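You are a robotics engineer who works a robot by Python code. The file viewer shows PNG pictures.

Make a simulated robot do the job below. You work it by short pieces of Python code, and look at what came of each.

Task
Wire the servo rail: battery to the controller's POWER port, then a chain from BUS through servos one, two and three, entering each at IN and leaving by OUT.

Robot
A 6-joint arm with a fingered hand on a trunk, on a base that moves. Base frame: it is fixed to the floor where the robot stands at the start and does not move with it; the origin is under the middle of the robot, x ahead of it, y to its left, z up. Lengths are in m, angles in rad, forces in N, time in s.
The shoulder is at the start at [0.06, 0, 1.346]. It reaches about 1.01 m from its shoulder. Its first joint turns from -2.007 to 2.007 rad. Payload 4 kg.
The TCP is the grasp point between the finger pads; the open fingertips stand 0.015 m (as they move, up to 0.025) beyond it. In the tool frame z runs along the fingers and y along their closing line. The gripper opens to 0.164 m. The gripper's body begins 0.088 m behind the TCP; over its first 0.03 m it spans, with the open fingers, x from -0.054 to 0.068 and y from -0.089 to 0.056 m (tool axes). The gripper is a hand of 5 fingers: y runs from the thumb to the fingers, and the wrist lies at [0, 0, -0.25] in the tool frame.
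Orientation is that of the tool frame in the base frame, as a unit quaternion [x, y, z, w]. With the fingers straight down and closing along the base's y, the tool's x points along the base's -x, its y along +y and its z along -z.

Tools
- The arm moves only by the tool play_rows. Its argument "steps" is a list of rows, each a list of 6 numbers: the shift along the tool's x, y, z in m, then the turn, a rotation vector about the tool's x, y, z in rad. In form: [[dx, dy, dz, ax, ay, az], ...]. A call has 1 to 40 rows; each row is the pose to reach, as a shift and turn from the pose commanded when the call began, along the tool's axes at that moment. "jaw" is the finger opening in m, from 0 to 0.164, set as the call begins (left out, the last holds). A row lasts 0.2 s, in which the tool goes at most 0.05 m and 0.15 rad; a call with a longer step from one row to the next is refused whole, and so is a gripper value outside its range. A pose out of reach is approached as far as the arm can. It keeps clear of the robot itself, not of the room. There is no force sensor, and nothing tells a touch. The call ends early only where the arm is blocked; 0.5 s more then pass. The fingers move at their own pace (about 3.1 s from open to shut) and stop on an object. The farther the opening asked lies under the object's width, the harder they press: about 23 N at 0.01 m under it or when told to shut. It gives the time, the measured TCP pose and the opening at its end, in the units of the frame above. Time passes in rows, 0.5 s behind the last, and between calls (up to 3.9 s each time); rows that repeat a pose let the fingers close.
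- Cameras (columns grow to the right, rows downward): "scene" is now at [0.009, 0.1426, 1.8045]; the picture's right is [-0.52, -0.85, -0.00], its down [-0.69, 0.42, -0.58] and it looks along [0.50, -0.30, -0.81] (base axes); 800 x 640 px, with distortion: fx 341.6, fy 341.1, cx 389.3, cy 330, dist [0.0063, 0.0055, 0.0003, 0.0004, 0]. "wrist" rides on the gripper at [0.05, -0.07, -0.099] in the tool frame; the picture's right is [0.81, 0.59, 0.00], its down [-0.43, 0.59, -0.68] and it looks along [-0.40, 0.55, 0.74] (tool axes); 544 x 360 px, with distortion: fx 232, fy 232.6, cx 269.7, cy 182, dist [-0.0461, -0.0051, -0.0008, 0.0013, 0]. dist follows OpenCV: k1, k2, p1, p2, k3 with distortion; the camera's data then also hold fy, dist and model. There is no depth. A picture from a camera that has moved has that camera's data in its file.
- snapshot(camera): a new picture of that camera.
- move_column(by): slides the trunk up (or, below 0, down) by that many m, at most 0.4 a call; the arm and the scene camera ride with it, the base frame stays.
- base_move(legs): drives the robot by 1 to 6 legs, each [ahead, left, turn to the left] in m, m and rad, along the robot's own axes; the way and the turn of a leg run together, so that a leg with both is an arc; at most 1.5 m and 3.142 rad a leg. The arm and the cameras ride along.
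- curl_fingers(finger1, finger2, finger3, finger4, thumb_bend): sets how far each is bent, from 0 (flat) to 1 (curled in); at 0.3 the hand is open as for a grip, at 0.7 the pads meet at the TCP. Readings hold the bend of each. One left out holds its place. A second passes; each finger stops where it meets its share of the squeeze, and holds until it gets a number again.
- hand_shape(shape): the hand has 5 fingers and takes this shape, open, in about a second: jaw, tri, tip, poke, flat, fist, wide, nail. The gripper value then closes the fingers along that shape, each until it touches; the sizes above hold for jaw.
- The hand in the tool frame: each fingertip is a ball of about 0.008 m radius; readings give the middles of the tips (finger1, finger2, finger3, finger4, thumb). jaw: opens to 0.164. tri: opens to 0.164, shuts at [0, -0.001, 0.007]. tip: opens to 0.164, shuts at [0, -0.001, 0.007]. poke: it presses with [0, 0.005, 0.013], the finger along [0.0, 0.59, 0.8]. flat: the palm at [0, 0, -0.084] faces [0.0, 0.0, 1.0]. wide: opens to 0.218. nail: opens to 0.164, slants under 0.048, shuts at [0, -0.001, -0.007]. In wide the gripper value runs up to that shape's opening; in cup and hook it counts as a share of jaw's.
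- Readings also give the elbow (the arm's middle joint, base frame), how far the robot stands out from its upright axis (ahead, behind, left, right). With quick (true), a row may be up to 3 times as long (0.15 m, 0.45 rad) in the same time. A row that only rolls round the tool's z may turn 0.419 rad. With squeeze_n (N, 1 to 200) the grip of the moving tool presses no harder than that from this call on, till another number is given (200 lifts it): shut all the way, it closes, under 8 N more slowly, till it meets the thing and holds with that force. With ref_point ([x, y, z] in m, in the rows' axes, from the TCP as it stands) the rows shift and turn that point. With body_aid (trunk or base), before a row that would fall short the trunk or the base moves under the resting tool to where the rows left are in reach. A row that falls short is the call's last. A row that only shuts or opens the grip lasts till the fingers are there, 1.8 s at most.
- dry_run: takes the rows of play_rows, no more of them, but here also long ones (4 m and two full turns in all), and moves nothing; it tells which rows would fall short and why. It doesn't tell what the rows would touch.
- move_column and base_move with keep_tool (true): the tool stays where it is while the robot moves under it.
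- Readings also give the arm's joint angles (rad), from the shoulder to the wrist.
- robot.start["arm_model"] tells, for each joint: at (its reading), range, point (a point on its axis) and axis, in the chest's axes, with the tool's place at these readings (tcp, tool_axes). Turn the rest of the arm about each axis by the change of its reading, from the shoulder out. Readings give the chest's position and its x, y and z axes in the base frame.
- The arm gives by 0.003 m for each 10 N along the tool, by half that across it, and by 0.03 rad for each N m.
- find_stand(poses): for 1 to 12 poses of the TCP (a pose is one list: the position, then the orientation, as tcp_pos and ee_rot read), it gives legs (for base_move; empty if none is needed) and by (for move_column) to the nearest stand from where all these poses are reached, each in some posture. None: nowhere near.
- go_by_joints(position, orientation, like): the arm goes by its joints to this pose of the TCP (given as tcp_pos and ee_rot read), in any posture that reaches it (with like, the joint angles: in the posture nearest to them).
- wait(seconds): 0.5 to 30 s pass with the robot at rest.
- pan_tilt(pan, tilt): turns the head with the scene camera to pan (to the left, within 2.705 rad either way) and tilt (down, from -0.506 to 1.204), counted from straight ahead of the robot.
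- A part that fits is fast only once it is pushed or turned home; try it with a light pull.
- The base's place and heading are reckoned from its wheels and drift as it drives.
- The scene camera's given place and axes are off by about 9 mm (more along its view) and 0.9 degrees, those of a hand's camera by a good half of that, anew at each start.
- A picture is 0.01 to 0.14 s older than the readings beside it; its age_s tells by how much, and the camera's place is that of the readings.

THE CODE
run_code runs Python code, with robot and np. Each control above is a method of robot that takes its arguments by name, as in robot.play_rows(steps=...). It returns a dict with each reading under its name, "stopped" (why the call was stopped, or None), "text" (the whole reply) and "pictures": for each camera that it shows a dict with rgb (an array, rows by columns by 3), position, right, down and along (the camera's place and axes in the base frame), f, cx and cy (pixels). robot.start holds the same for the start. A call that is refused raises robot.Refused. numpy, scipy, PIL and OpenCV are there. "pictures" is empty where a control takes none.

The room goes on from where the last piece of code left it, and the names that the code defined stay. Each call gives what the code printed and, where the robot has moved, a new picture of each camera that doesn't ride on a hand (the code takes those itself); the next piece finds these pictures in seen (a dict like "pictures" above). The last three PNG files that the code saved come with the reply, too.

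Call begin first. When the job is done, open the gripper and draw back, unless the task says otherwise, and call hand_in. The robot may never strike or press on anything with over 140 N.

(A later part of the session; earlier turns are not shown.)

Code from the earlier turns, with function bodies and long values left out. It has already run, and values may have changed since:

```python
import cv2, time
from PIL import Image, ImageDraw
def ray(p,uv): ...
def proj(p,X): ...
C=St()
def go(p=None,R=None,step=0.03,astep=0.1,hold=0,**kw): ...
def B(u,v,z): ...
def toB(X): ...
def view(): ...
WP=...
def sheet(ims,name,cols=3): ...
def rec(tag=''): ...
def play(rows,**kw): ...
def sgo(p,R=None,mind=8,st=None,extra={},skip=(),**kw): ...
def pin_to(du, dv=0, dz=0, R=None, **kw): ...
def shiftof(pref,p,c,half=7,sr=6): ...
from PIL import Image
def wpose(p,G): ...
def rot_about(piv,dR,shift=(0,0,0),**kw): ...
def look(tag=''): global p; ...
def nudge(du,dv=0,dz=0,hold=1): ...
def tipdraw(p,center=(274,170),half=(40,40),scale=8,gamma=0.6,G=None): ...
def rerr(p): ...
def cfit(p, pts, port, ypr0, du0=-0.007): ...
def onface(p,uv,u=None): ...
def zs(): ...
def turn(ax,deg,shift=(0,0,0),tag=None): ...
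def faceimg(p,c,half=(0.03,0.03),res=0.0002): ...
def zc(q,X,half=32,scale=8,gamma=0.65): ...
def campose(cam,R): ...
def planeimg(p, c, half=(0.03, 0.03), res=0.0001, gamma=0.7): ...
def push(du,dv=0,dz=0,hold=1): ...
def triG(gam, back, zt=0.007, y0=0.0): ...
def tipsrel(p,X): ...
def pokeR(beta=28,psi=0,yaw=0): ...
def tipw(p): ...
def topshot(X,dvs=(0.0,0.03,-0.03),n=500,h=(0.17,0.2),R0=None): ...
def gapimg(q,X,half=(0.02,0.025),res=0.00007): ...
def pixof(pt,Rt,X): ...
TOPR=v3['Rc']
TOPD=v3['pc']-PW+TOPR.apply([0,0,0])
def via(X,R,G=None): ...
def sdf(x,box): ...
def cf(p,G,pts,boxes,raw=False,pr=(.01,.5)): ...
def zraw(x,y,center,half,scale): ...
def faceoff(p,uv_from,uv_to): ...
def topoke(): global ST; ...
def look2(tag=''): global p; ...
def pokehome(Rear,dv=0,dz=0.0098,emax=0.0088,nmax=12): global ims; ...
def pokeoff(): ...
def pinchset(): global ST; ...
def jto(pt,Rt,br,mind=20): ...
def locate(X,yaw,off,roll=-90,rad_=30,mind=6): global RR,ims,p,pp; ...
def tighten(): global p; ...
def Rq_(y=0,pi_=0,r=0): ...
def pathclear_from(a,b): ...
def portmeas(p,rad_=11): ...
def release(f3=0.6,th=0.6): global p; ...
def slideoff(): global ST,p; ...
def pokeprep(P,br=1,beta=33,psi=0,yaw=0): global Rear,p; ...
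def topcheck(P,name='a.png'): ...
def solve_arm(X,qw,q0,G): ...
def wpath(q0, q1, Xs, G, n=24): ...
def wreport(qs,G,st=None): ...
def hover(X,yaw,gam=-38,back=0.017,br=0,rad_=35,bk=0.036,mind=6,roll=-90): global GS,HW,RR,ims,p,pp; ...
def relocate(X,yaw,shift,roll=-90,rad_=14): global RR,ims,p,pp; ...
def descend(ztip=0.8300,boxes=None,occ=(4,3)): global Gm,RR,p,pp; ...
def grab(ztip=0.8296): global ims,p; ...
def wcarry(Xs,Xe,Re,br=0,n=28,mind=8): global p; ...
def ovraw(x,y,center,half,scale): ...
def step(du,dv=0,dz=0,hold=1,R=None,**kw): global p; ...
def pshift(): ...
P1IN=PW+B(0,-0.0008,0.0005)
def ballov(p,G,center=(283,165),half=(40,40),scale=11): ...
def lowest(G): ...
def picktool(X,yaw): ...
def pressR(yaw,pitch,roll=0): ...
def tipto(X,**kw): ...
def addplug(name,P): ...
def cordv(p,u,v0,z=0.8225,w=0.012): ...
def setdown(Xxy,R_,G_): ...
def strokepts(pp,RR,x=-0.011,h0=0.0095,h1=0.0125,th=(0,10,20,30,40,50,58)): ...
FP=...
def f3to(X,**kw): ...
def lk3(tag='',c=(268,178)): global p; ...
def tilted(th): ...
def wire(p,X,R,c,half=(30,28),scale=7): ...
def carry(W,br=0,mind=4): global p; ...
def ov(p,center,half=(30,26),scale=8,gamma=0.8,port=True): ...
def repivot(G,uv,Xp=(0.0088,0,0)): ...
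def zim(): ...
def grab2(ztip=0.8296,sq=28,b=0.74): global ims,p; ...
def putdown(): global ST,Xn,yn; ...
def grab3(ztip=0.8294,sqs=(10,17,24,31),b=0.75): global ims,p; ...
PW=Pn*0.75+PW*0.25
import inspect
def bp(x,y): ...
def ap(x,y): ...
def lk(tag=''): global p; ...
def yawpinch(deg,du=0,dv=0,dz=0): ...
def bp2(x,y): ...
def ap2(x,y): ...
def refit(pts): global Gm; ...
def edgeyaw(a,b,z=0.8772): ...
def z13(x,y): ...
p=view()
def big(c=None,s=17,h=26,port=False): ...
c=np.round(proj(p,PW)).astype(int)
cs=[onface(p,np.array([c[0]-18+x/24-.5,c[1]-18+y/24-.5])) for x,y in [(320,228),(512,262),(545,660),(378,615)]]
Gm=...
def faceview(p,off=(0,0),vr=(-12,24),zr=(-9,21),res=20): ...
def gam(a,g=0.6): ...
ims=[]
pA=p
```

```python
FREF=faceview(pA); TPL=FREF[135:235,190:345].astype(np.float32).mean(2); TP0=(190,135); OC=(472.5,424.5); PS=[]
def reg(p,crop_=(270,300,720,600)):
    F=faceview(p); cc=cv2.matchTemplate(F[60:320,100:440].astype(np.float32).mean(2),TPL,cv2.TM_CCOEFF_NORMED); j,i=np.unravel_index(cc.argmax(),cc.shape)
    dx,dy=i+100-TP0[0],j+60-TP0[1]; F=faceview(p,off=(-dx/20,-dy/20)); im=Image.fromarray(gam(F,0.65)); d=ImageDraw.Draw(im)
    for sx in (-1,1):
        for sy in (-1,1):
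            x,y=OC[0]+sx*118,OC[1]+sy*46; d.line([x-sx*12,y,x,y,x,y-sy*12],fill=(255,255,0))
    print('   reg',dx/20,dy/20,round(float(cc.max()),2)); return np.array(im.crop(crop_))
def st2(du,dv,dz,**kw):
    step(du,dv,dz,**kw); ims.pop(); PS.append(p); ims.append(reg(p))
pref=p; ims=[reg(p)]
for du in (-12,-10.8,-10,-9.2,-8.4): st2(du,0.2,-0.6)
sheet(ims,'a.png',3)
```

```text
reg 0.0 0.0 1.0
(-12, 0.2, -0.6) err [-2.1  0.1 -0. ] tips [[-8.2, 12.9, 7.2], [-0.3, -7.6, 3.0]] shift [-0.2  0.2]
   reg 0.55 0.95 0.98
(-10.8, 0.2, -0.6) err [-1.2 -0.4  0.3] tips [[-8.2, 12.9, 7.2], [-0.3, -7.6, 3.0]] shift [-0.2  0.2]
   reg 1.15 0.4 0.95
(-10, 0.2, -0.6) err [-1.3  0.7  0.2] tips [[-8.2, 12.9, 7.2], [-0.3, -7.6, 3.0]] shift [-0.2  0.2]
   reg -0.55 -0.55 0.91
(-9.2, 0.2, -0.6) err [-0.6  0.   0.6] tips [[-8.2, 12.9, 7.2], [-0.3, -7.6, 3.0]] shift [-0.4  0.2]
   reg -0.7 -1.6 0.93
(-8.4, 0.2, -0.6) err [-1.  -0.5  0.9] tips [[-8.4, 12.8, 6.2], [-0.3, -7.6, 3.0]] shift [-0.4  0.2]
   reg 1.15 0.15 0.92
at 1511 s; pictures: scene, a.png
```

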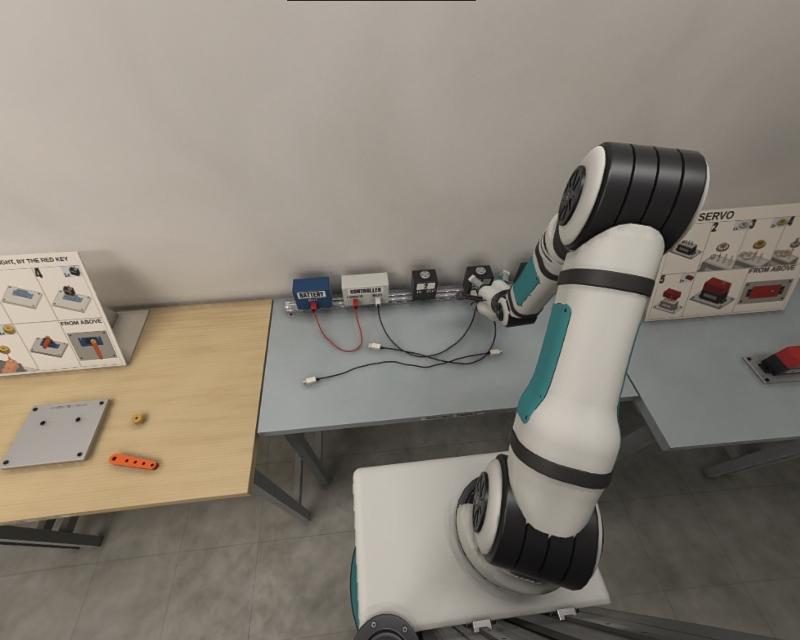

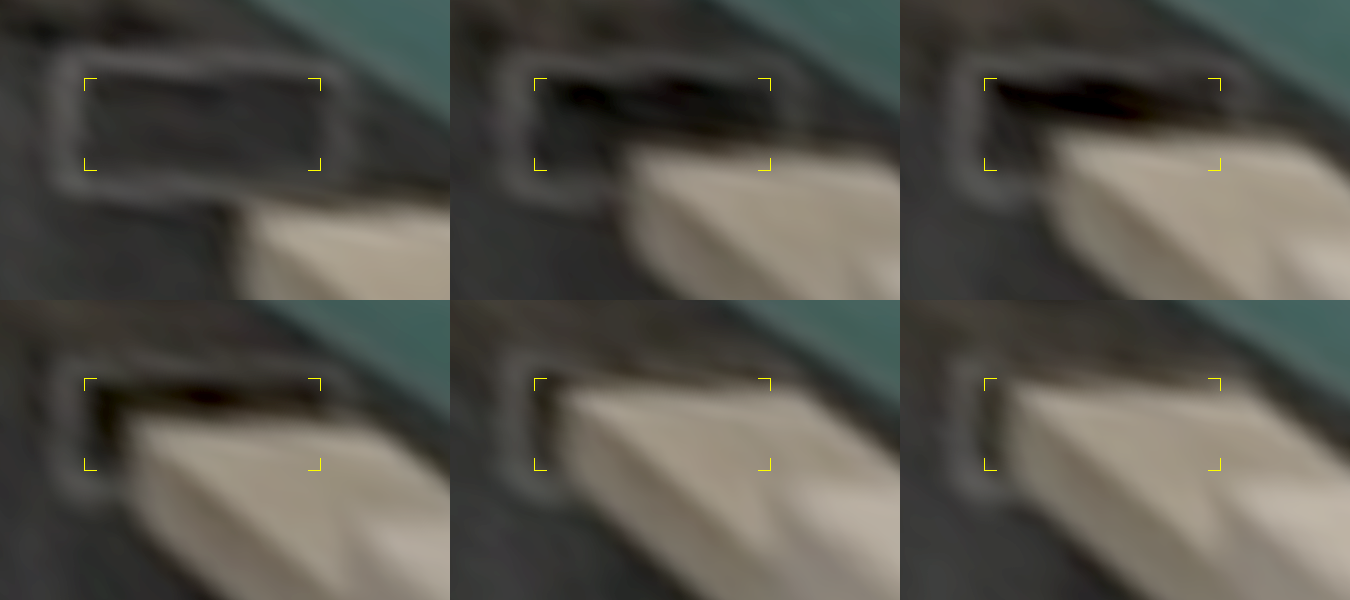

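```python
ims=[]
st2(-10.6,0.6,-0.6); st2(-10.0,1.4,-0.6); st2(-9.2,1.4,-0.6); st2(-8.4,1.4,-0.6)
sheet(ims,'a.png',2)
```

```text
(-10.6, 0.6, -0.6) err [-0.1 -0.7  0.3] tips [[-8.3, 13.7, 6.8], [-0.3, -7.6, 3.0]] shift [-0.2  0.2]
   reg -0.05 0.1 0.95
(-10.0, 1.4, -0.6) err [-1.1 -0.3  1.3] tips [[-8.3, 13.7, 6.8], [-0.3, -7.6, 3.0]] shift [-0.2  0.2]
   reg 0.0 -1.6 0.91
(-9.2, 1.4, -0.6) err [-0.1 -0.3 -1. ] tips [[-8.3, 13.7, 6.8], [-0.3, -7.6, 3.0]] shift [-0.2  0.2]
   reg -1.05 -0.4 0.8
(-8.4, 1.4, -0.6) err [-2.1 -0.3  1.3] tips [[-8.4, 12.7, 7.1], [-0.3, -7.6, 3.0]] shift [-0.2  0.2]
   reg 0.65 -0.35 0.9
at 1513 s; pictures: scene, a.png
```

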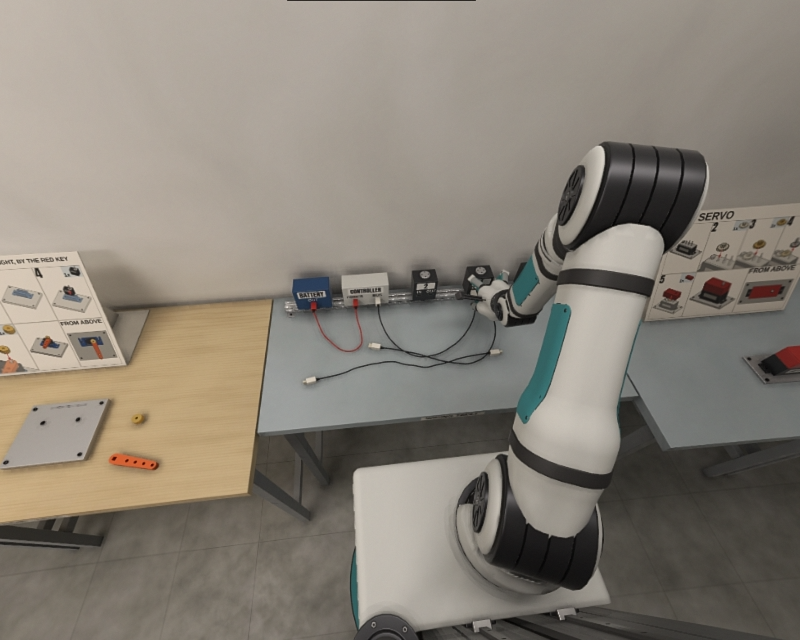

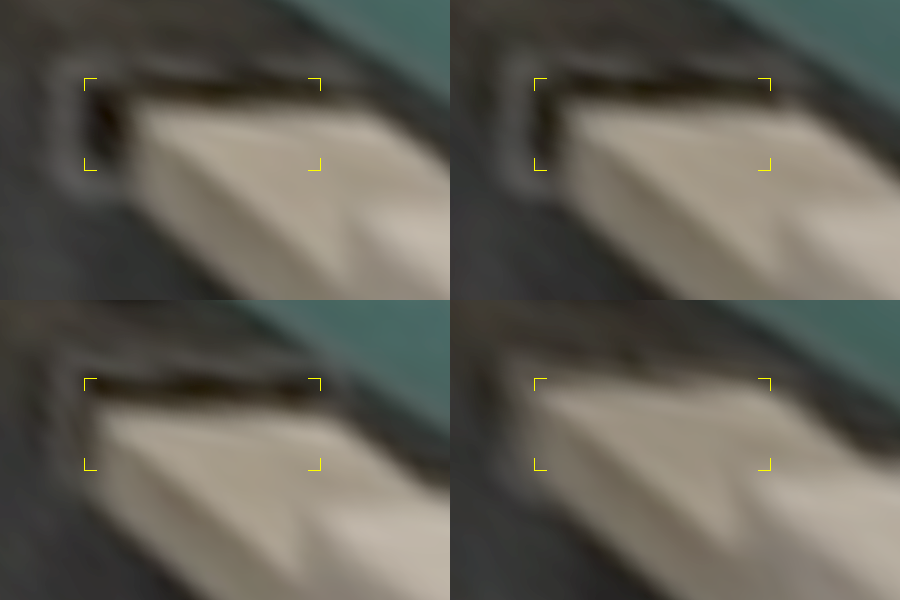

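```python
ims=ims[-1:]
st2(-7.6,1.0,-0.8); st2(-6.6,1.0,-0.8)
sheet(ims,'a.png',3)
```

```text
(-7.6, 1.0, -0.8) err [-1.8 -0.4  0.6] tips [[-8.4, 12.7, 7.1], [-0.3, -7.6, 3.0]] shift [0.  0.2]
   reg 1.2 1.15 0.89
(-6.6, 1.0, -0.8) err [-1.  -0.6  0.8] tips [[-8.4, 12.7, 7.1], [-0.3, -7.6, 3.0]] shift [-0.6  0.2]
   reg -0.75 -1.85 0.87
at 1514 s; pictures: scene, a.png
```

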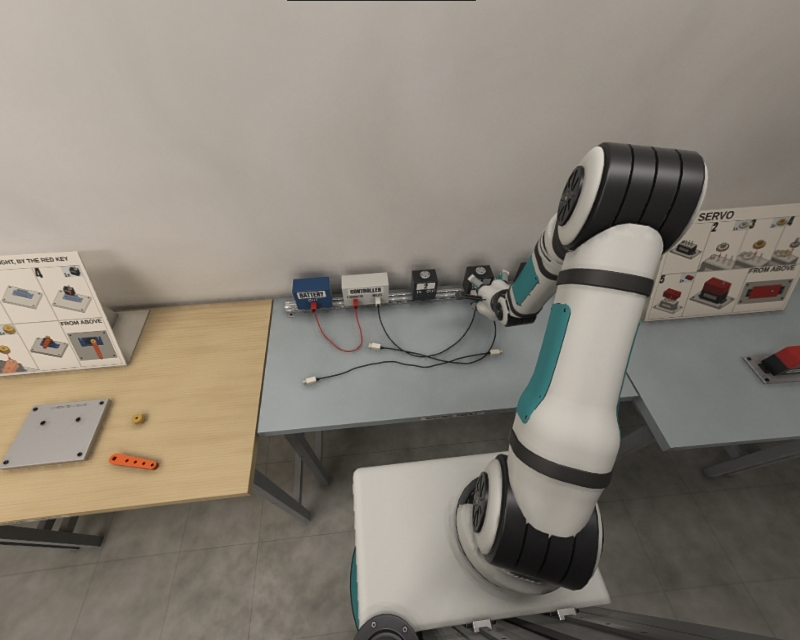

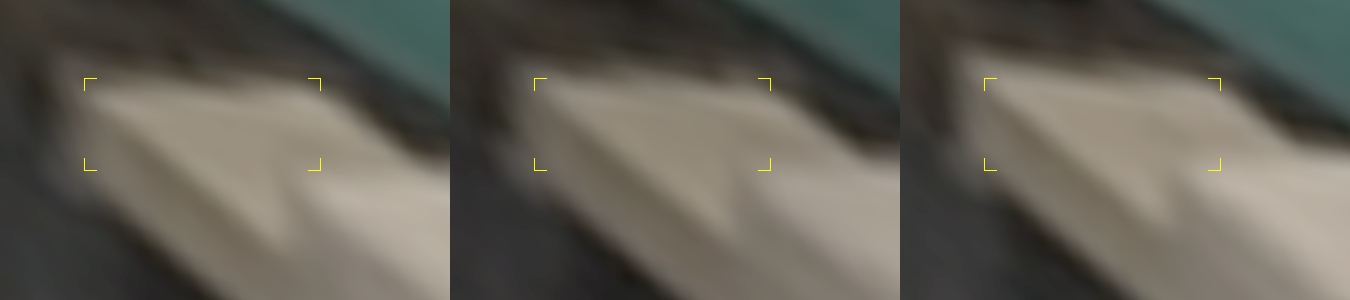

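```python
ims=ims[-1:]
st2(-5.8,1.0,-0.8); st2(-5.0,1.0,-0.8)
sheet(ims,'a.png',3)
```

```text
(-5.8, 1.0, -0.8) err [-1.8 -1.1  0.9] tips [[-8.4, 12.7, 7.1], [-0.3, -7.6, 3.0]] shift [-0.4  0.2]
   reg 1.6 -0.05 0.87
(-5.0, 1.0, -0.8) err [-2.2 -0.8  0.9] tips [[-8.4, 12.7, 7.1], [-0.3, -7.6, 3.0]] shift [-0.4  0.2]
   reg 1.55 0.05 0.89
at 1515 s; pictures: scene, a.png
```

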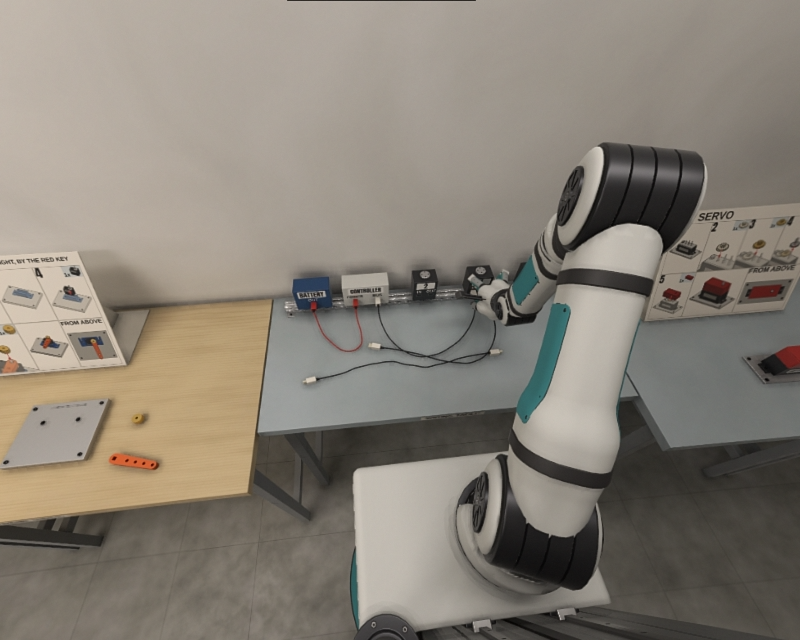

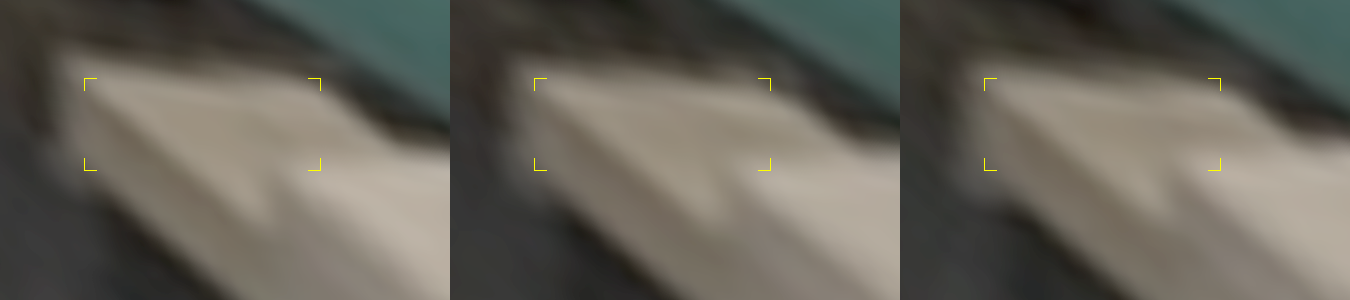

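```python
ims=ims[-1:]
st2(-7.0,1.0,-0.8); st2(-7.0,0.4,-1.4); st2(-7.0,-0.2,-2.0); st2(-6.0,-0.2,-2.0); st2(-5.0,-0.2,-2.0)
sheet(ims,'a.png',3)
```

```text
(-7.0, 1.0, -0.8) err [-0.3 -0.7  0.9] tips [[-8.4, 12.7, 7.1], [-0.3, -7.6, 3.0]] shift [-0.4  0.2]
   reg 1.5 0.05 0.88
(-7.0, 0.4, -1.4) err [-0.8  0.4  0.2] tips [[-7.6, 12.7, 7.3], [-0.3, -7.6, 3.0]] shift [-0.4  0.2]
   reg 0.5 -0.35 0.81
(-7.0, -0.2, -2.0) err [-0.9 -0.3  0.5] tips [[-7.6, 12.7, 7.3], [-0.3, -7.6, 3.0]] shift [-0.4  0.2]
   reg 0.5 -0.7 0.81
(-6.0, -0.2, -2.0) err [-2.3 -0.1  0.5] tips [[-7.6, 12.7, 7.3], [-0.3, -7.6, 3.0]] shift [-0.4  0.2]
   reg 1.45 -0.5 0.81
(-5.0, -0.2, -2.0) err [-3.   0.2  0.6] tips [[-7.6, 12.7, 7.3], [-0.3, -7.6, 3.0]] shift [-0.4  0.4]
   reg 1.25 -0.55 0.79
at 1518 s; pictures: scene, a.png
```

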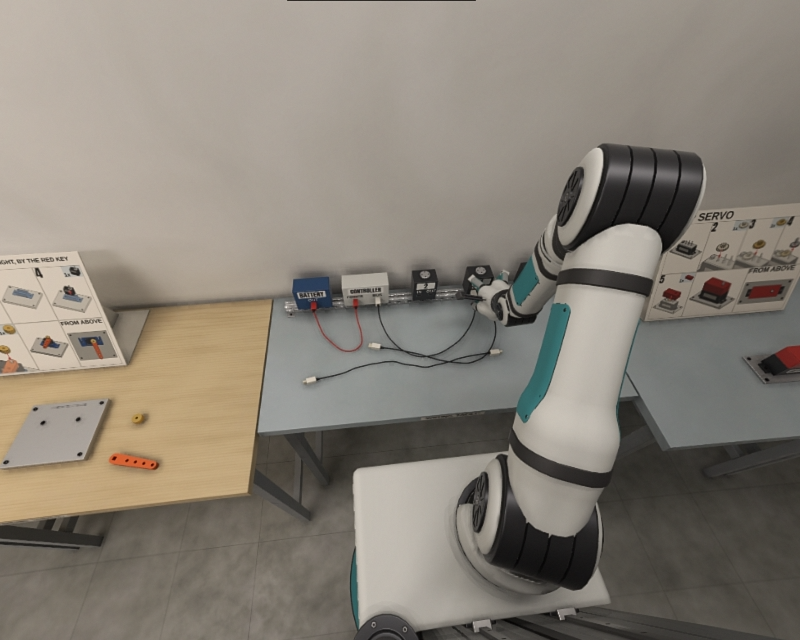

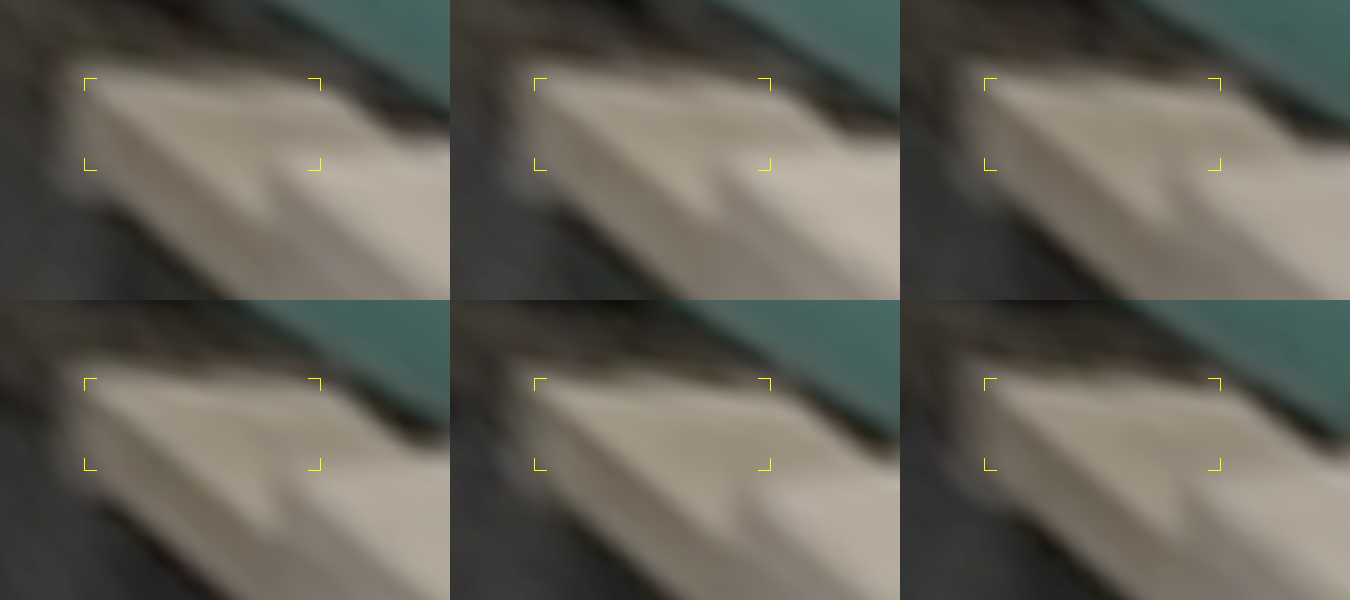

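```python
ims=[]
for du in (-4.0,-3.0,-2.0): st2(du,0.4,-1.8)
sheet(ims,'a.png',3)
Image.fromarray(ov(p,(270,150),(50,50),9,gamma=0.7,port=False)).save('b.png')
```

```text
(-4.0, 0.4, -1.8) err [-3.4 -0.   0. ] tips [[-7.6, 12.7, 7.3], [-0.3, -7.6, 3.0]] shift [-0.2  0.2]
   reg -0.15 0.1 0.8
(-3.0, 0.4, -1.8) err [-4.1  0.4  0.2] tips [[-7.6, 12.7, 7.3], [-0.3, -7.6, 3.0]] shift [0.  0.4]
   reg -1.25 -0.9 0.87
(-2.0, 0.4, -1.8) err [-4.6 -0.9  0.9] tips [[-9.5, 12.7, 5.9], [-0.3, -7.6, 3.0]] shift [-0.4  0.6]
   reg 0.5 -0.55 0.89
at 1519 s; pictures: scene, a.png, b.png
```

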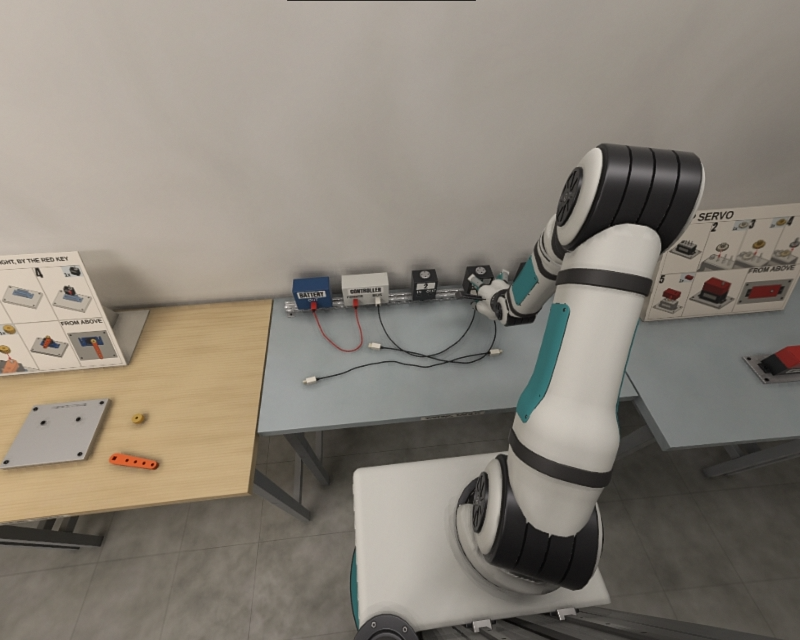

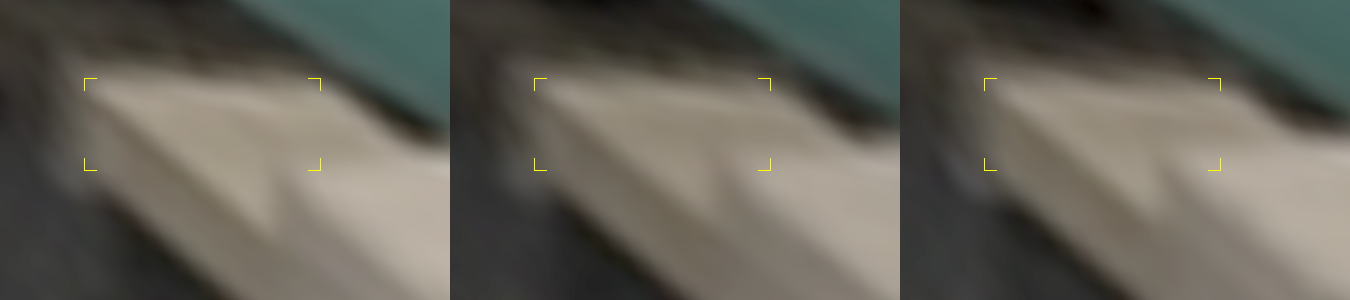

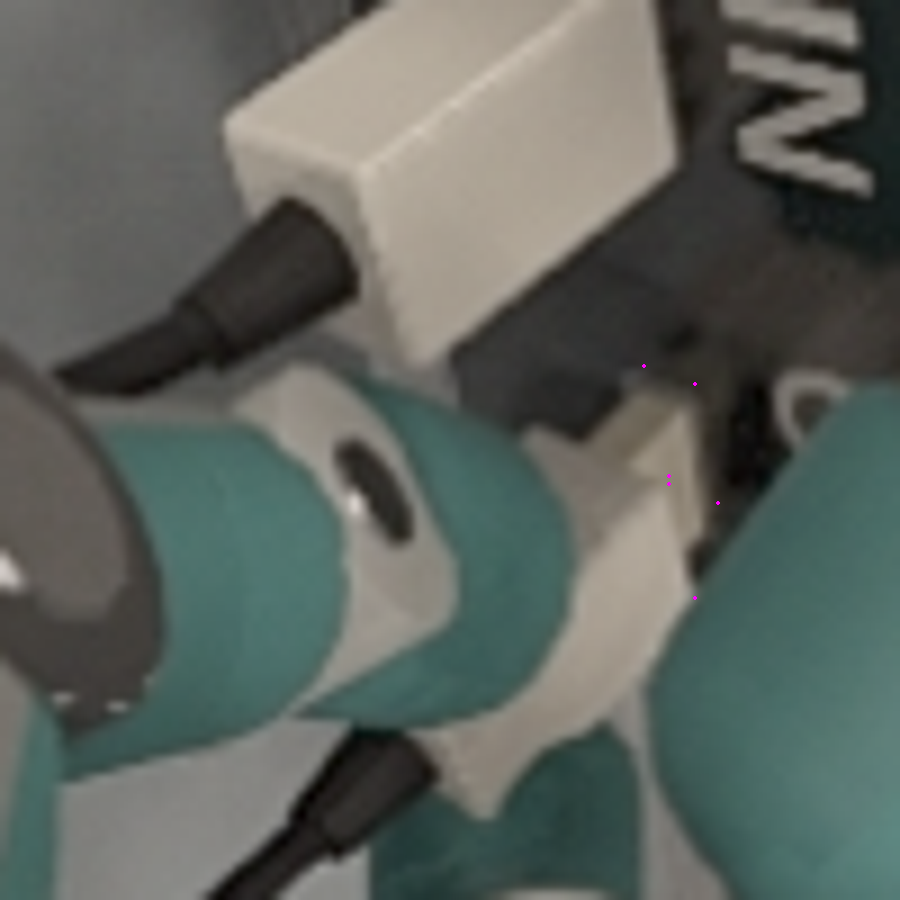

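```python
ims=[]
for du in (-1.0,0.0,1.0):
    st2(du,0.6,-1.9)
    if np.abs(pshift()).max()>3: break
sheet(ims,'a.png',3)
Image.fromarray(ov(p,(270,150),(50,50),9,gamma=0.7,port=False)).save('b.png')
```

```text
(-1.0, 0.6, -1.9) err [-5.5 -1.5 -0.4] tips [[-9.5, 12.7, 5.9], [-0.3, -7.6, 3.0]] shift [-0.8  0.6]
   reg 0.95 0.6 0.83
(0.0, 0.6, -1.9) err [-5.  -0.5  0.2] tips [[-9.5, 12.7, 5.9], [-0.3, -7.6, 3.0]] shift [-1.2  1. ]
   reg -0.75 -0.6 0.87
(1.0, 0.6, -1.9) err [-2.5  0.6  1.2] tips [[-10.4, 11.0, 6.8], [-0.3, -7.6, 3.0]] shift [-5.4  4.8]
   reg -0.85 -2.0 0.86
at 1521 s; pictures: scene, a.png, b.png
```

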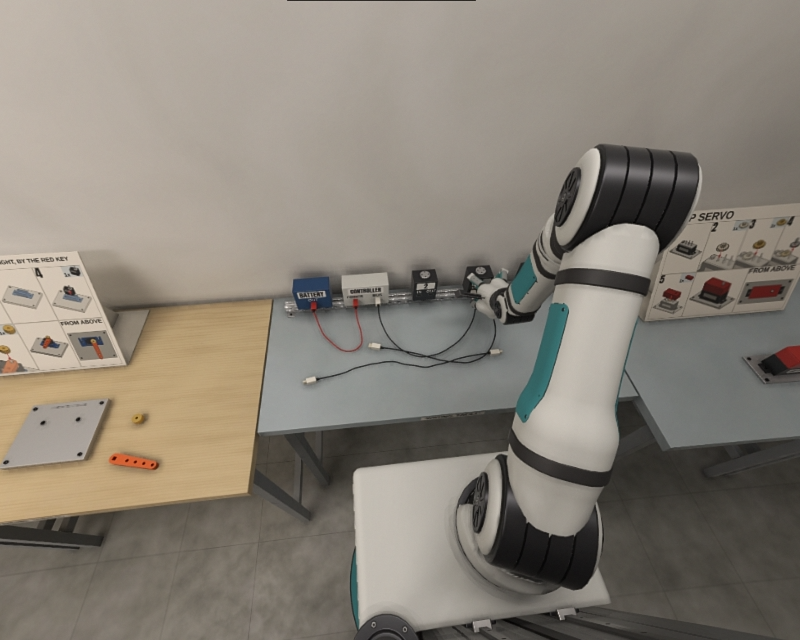

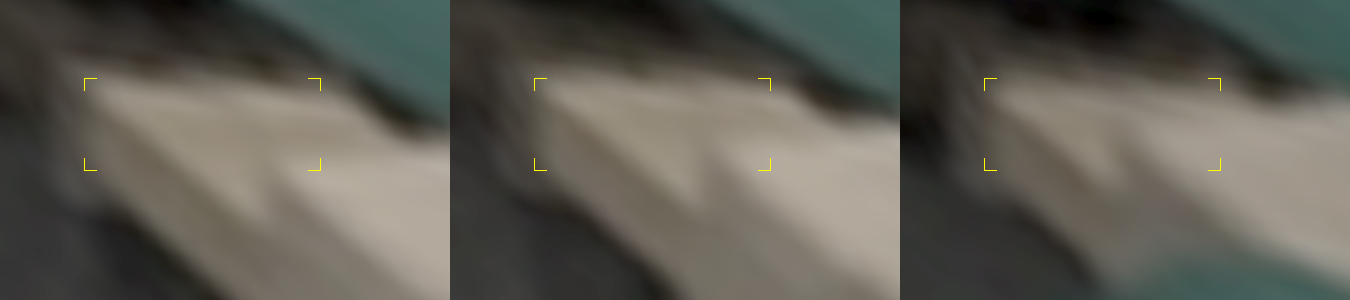

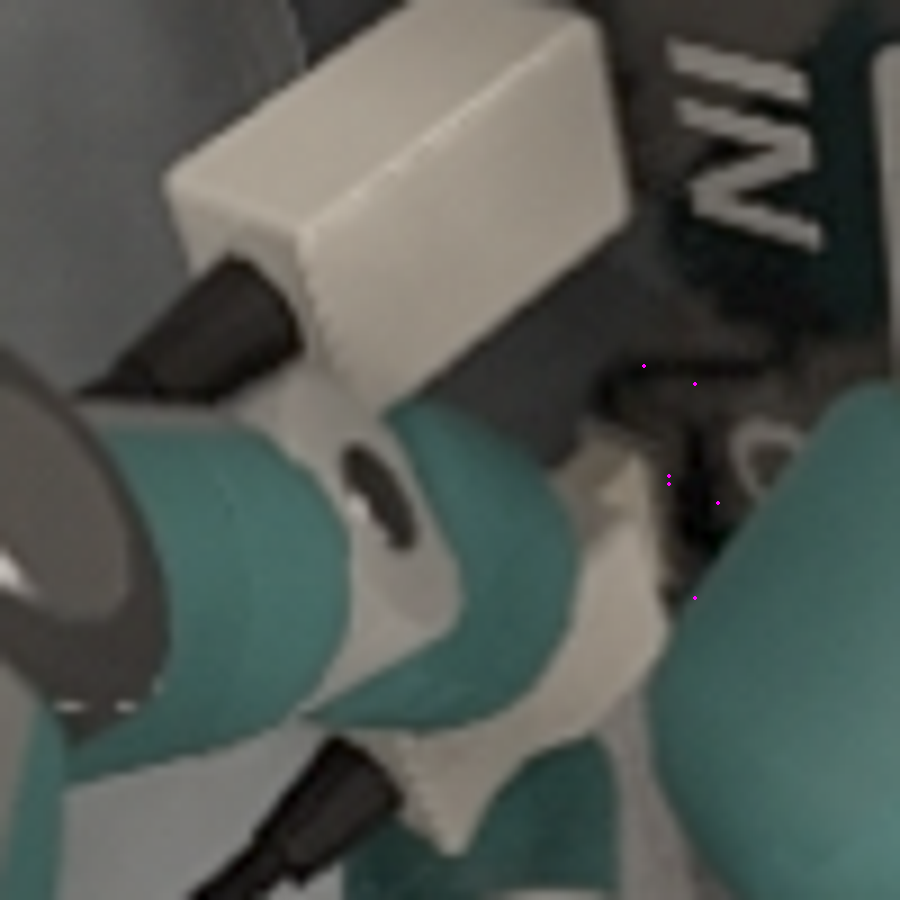

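```python
ims=[]
def lk2(tag=''):
    global p
    p=view(); e=toB((p['pt']+p['pm'])/2-C.p)*1e3
    print(tag,'err',e.round(1),'tips',(p['tips'][[2,4]]*1e3).round(1).tolist(),C.r['bend'])
    ims.append(ov(p,(270,155),(50,50),5,gamma=0.7,port=False))
pin_to(-0.0003,0.0006,-0.0012,step=0.003,hold=1)
play([(C.p,C.R)]*3,squeeze_n=12); lk2('12')
play([(C.p,C.R)]*3,squeeze_n=5); lk2('5')
C.r=robot.curl_fingers(finger3=0.58); C.r=robot.wait(seconds=1.0); lk2('open')
sheet(ims,'a.png',3)
```

```text
12 err [-0.8 -2.   2.3] tips [[-8.9, 6.5, 3.8], [0.5, -12.8, 2.9]] [0.75, 0.75, 0.7, 1.0, 0.68]
5 err [-0.4 -1.   0.4] tips [[-10.2, 5.1, 4.6], [0.5, -12.8, 2.9]] [0.75, 0.75, 0.7, 1.0, 0.66]
open err [-0.5 -0.5  0.4] tips [[-15.8, 14.2, 4.4], [-0.4, -11.9, 1.8]] [0.75, 0.75, 0.65, 1.0, 0.66]
at 1526 s; pictures: scene, a.png
```

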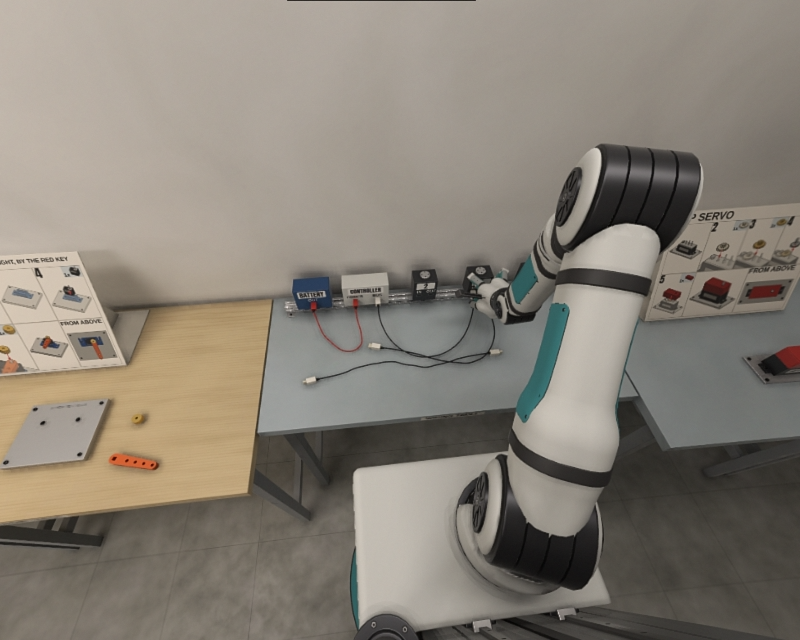

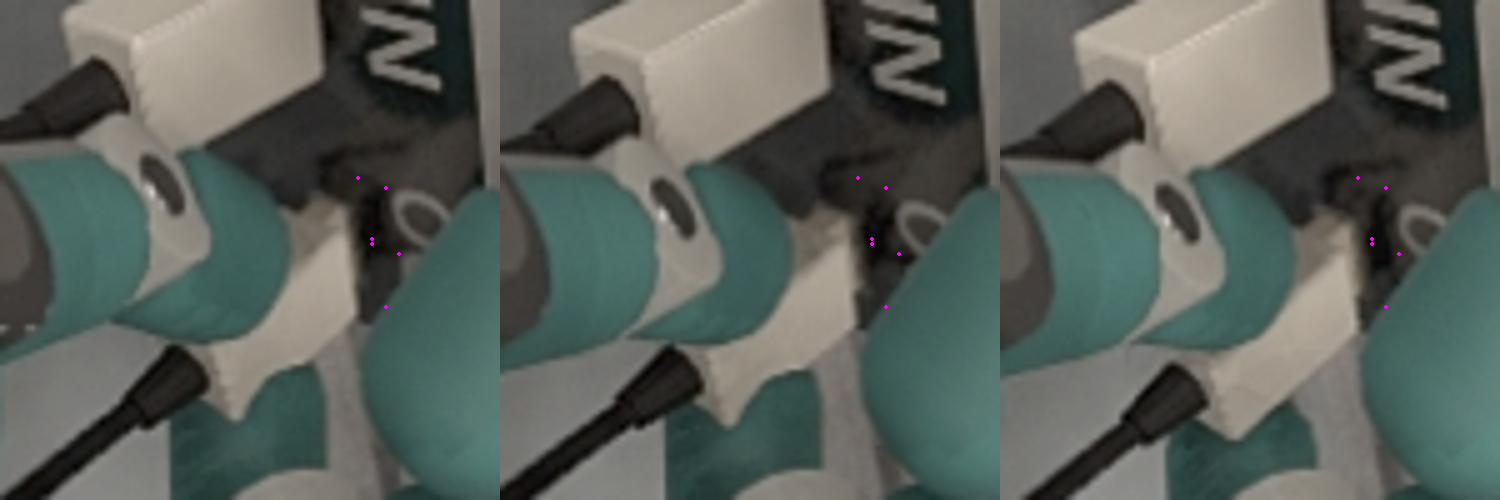

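```python
ims=[]
C.r=robot.wait(seconds=2.0); lk2('wait')
go(C.p+B(-0.005,0,0.003),step=0.003,hold=1); lk2('b1')
go(C.p+B(-0.008,-0.001,0.008),step=0.004,hold=1); lk2('b2')
sheet(ims,'a.png',3)
```

```text
wait err [-0.5 -0.5  0.4] tips [[-19.7, 20.4, 5.0], [-0.4, -11.9, 1.8]] [0.75, 0.75, 0.6, 1.0, 0.66]
b1 err [-0.5 -0.3  0. ] tips [[-22.9, 23.9, 4.8], [1.1, -13.4, 2.4]] [0.75, 0.75, 0.58, 1.0, 0.65]
b2 err [ 0.3  0.4 -0.4] tips [[-21.0, 28.0, 6.0], [1.1, -13.4, 2.4]] [0.75, 0.75, 0.57, 1.0, 0.65]
at 1530 s; pictures: scene, a.png
```

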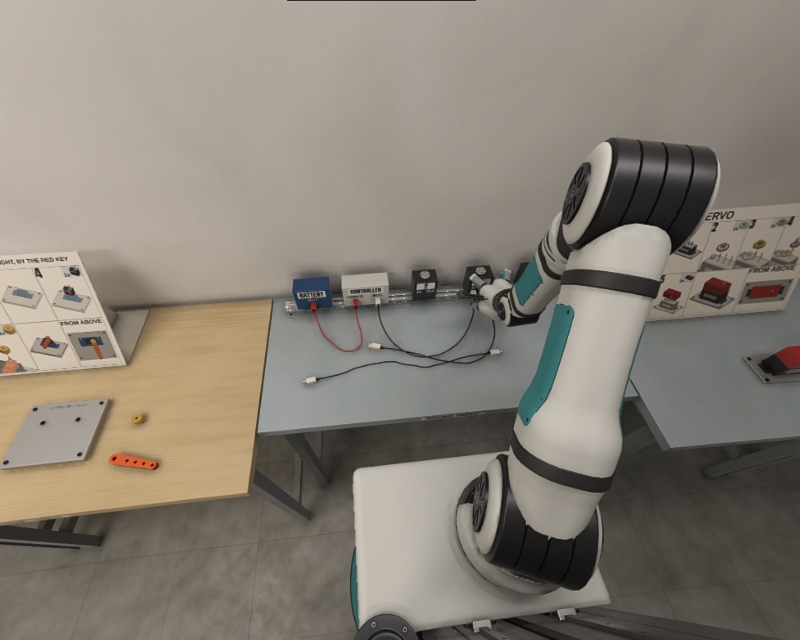

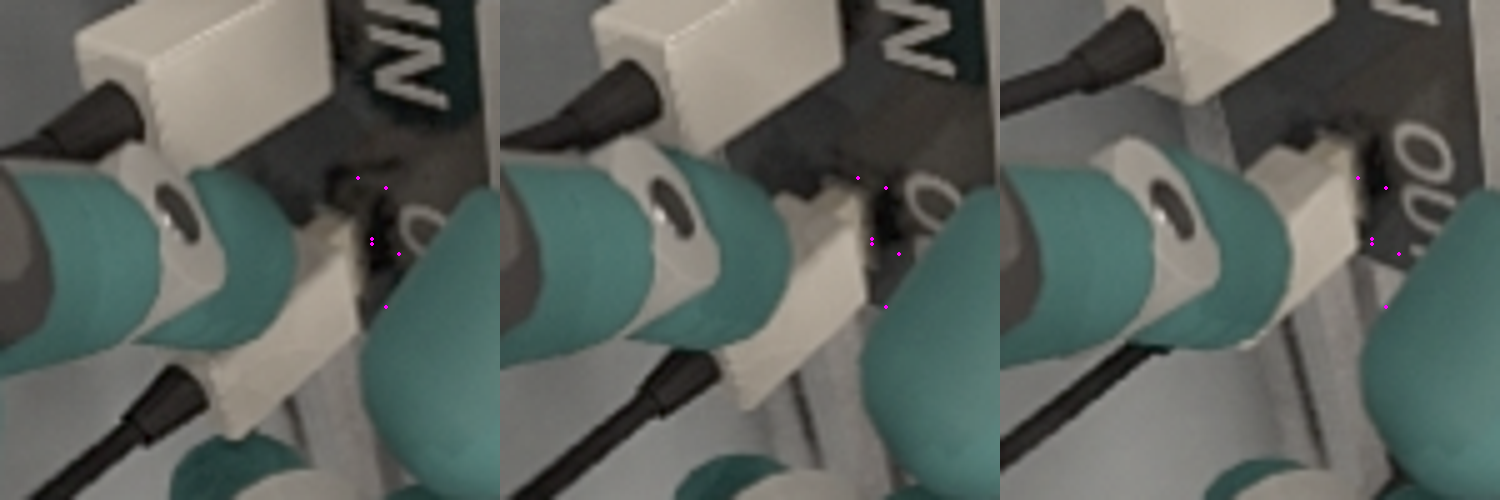

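```python
ST=['H','H',0.58,1.0,0.66]
go(C.p+B(-0.012,-0.002,0.016),step=0.008); sgo(C.p+B(-0.04,0,0.07))
play([(C.p,C.R)],squeeze_n=200)
pokeprep(PW)
```

```text
[(20.3, 'thumb_bend.2', 'p_1in'), (23.1, 'thumb_bend.2', 'b_1in'), (25.5, 'thumb_bend.2', 's1'), (26.7, 'finger1.1', 'b_1in')]
rows 15 clearance (72.4, 'thumb_bend.2', 's1')
[0.511, 0.457, 0.0, 2.318, -0.702, -0.688, 0.276]
fit [-5.1  1.4  1.1] centre px [275. 131.]
at 1546 s; pictures: scene, a.png
```

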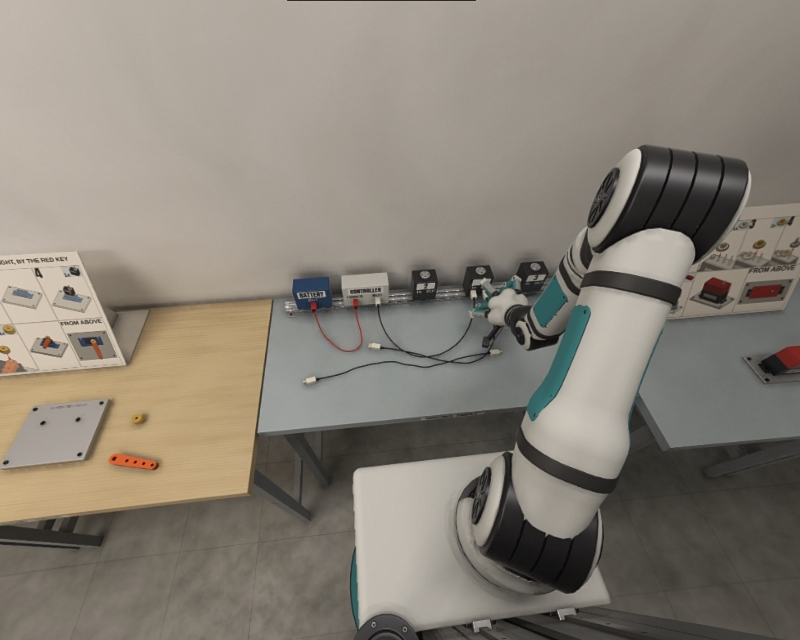

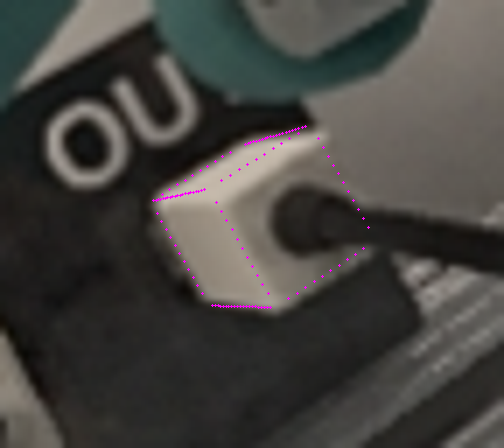

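```python
Rear=onface(p,zraw(303,222,(275,131),(36,32),7),toB(PW)[0]-0.029); print((toB(Rear-PW)*1e3).round(1))
pokehome(Rear,dv=0,dz=0.0088)
```

```text
[-29.    0.9   0.1]
at err [ 0.1 -0.5  0.3] tip [-40.5  -0.2   9.8]
(4, 0, 0) err [0.  1.3 0.9] tip [-36.1   1.8   9.9]
(2.0, 0, 0) err [-1.5  1.2  1. ] tip [-35.7   1.7  10. ]
(2.0, 0, 0) err [-2.9  0.5 -0.8] tip [-36.8   1.    7.6]
(2.0, 0, 0) err [-4.5  1.4 -0.9] tip [-36.2   2.9   7.7]
(1.6, 0, 0) err [-5.5  0.8  0.1] tip [-35.3  -0.2   8.1]
(1.6, 0, 0) err [-6.8  0.7 -0.3] tip [-34.7   0.1   8.2]
(1.6, 0, 0) err [-5.   0.7  0.4] tip [-30.4   1.8  10.9]
(1.6, 0, 0) err [-6.4  0.8  0.6] tip [-30.3   1.9  11. ]
(1.6, 0, 0) err [-7.7  0.3  0.7] tip [-31.6   2.    8.6]
(1.6, 0, 0) err [-8.7  0.6  1.3] tip [-29.1   0.4  11.8]
(1.6, 0, 0) err [-10.5   0.9   1.5] tip [-31.    2.3  10. ]
at 1554 s; pictures: scene, a.png
```

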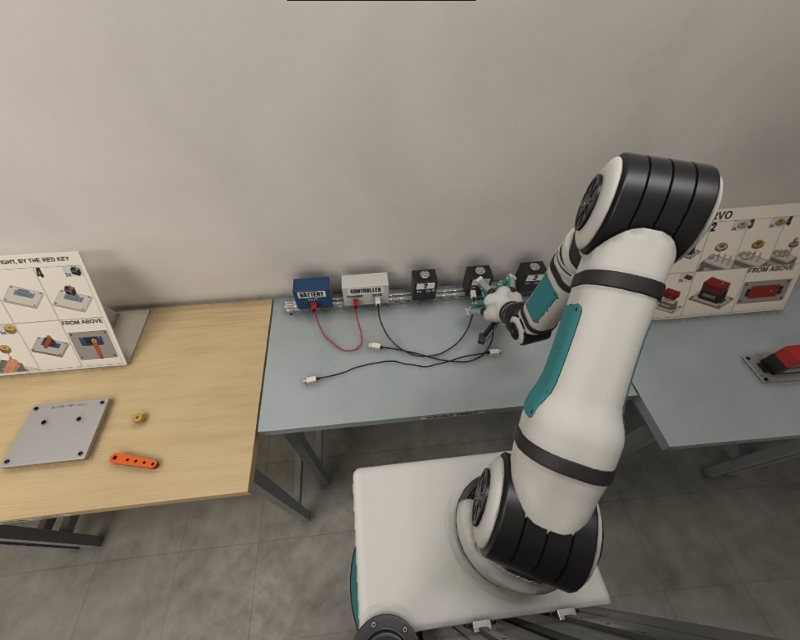

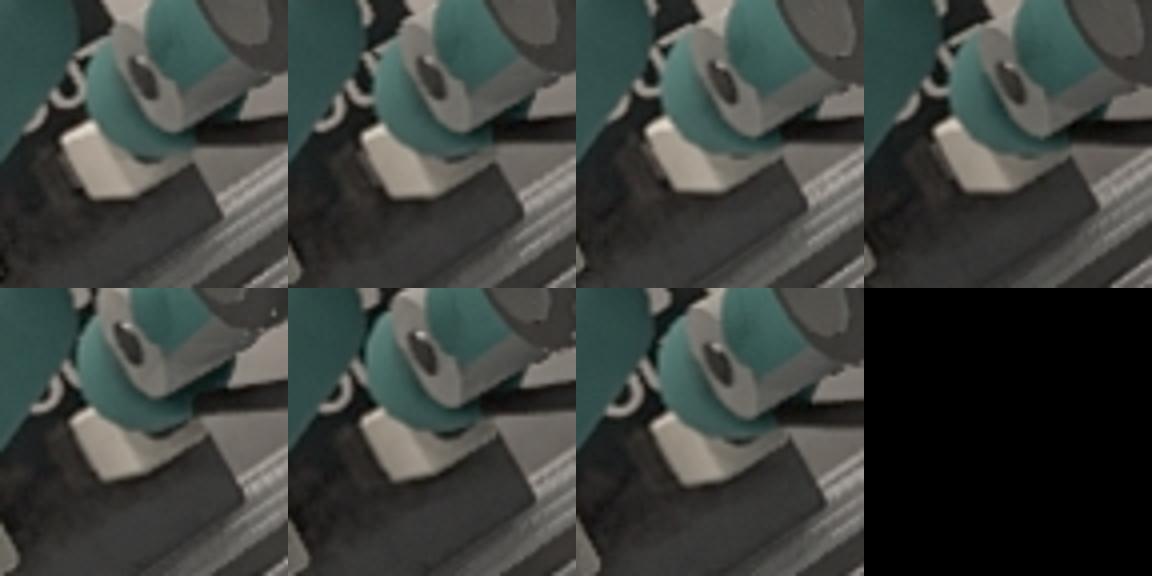

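```python
pokeoff(); P1OUT=PW.copy(); addplug('1out',P1OUT)
jto(P1OUT+TOPD+B(-0.004,0.017,0),TOPR,0); topcheck(P1OUT+B(0,0.017,0))
```

```text
rows 37 clearance (21.8, 'finger1.0', 'wall')
[0.454, 0.592, 0.0, 1.794, 0.853, 0.223, 0.11]
at 1566 s; pictures: scene, a.png
```

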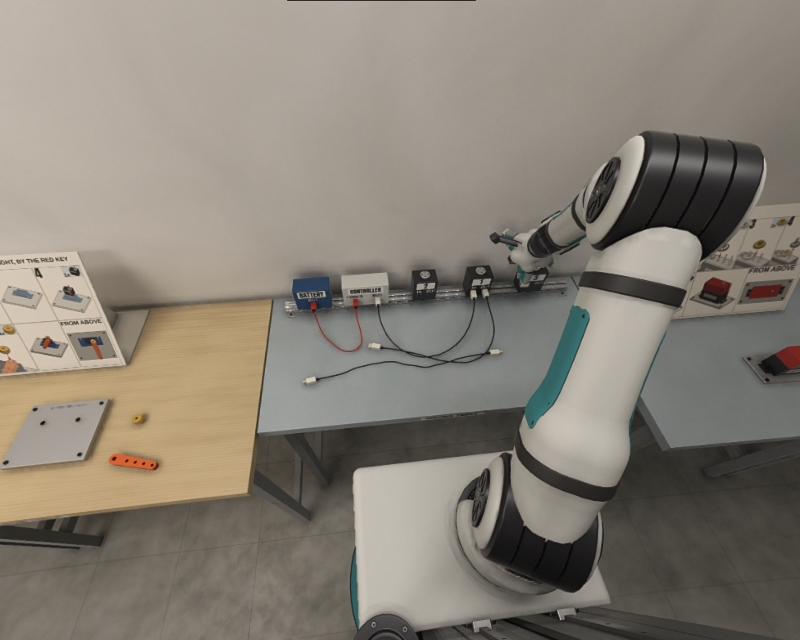

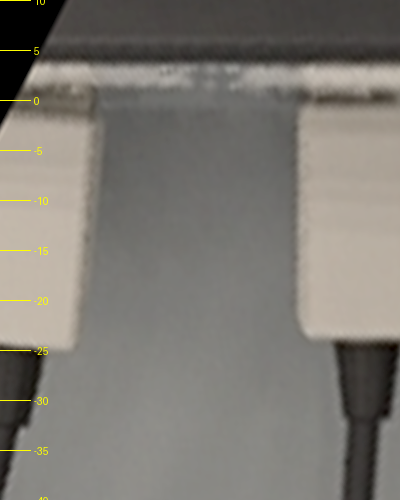

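```python
sgo(P1IN+TOPD+B(-0.001,0,0),TOPR,hold=2); v1=view()
sgo(P1OUT+TOPD,TOPR,hold=2); v2=view()
sheet([gapimg(v1,P1IN+B(-0.001,0,0),res=0.0001),gapimg(v2,P1OUT,res=0.0001)],'a.png',2)
Image.fromarray(v1['rgb']).resize((1088,720),Image.LANCZOS).save('b.png')
```

```text
at 1568 s; pictures: scene, a.png, b.png
```

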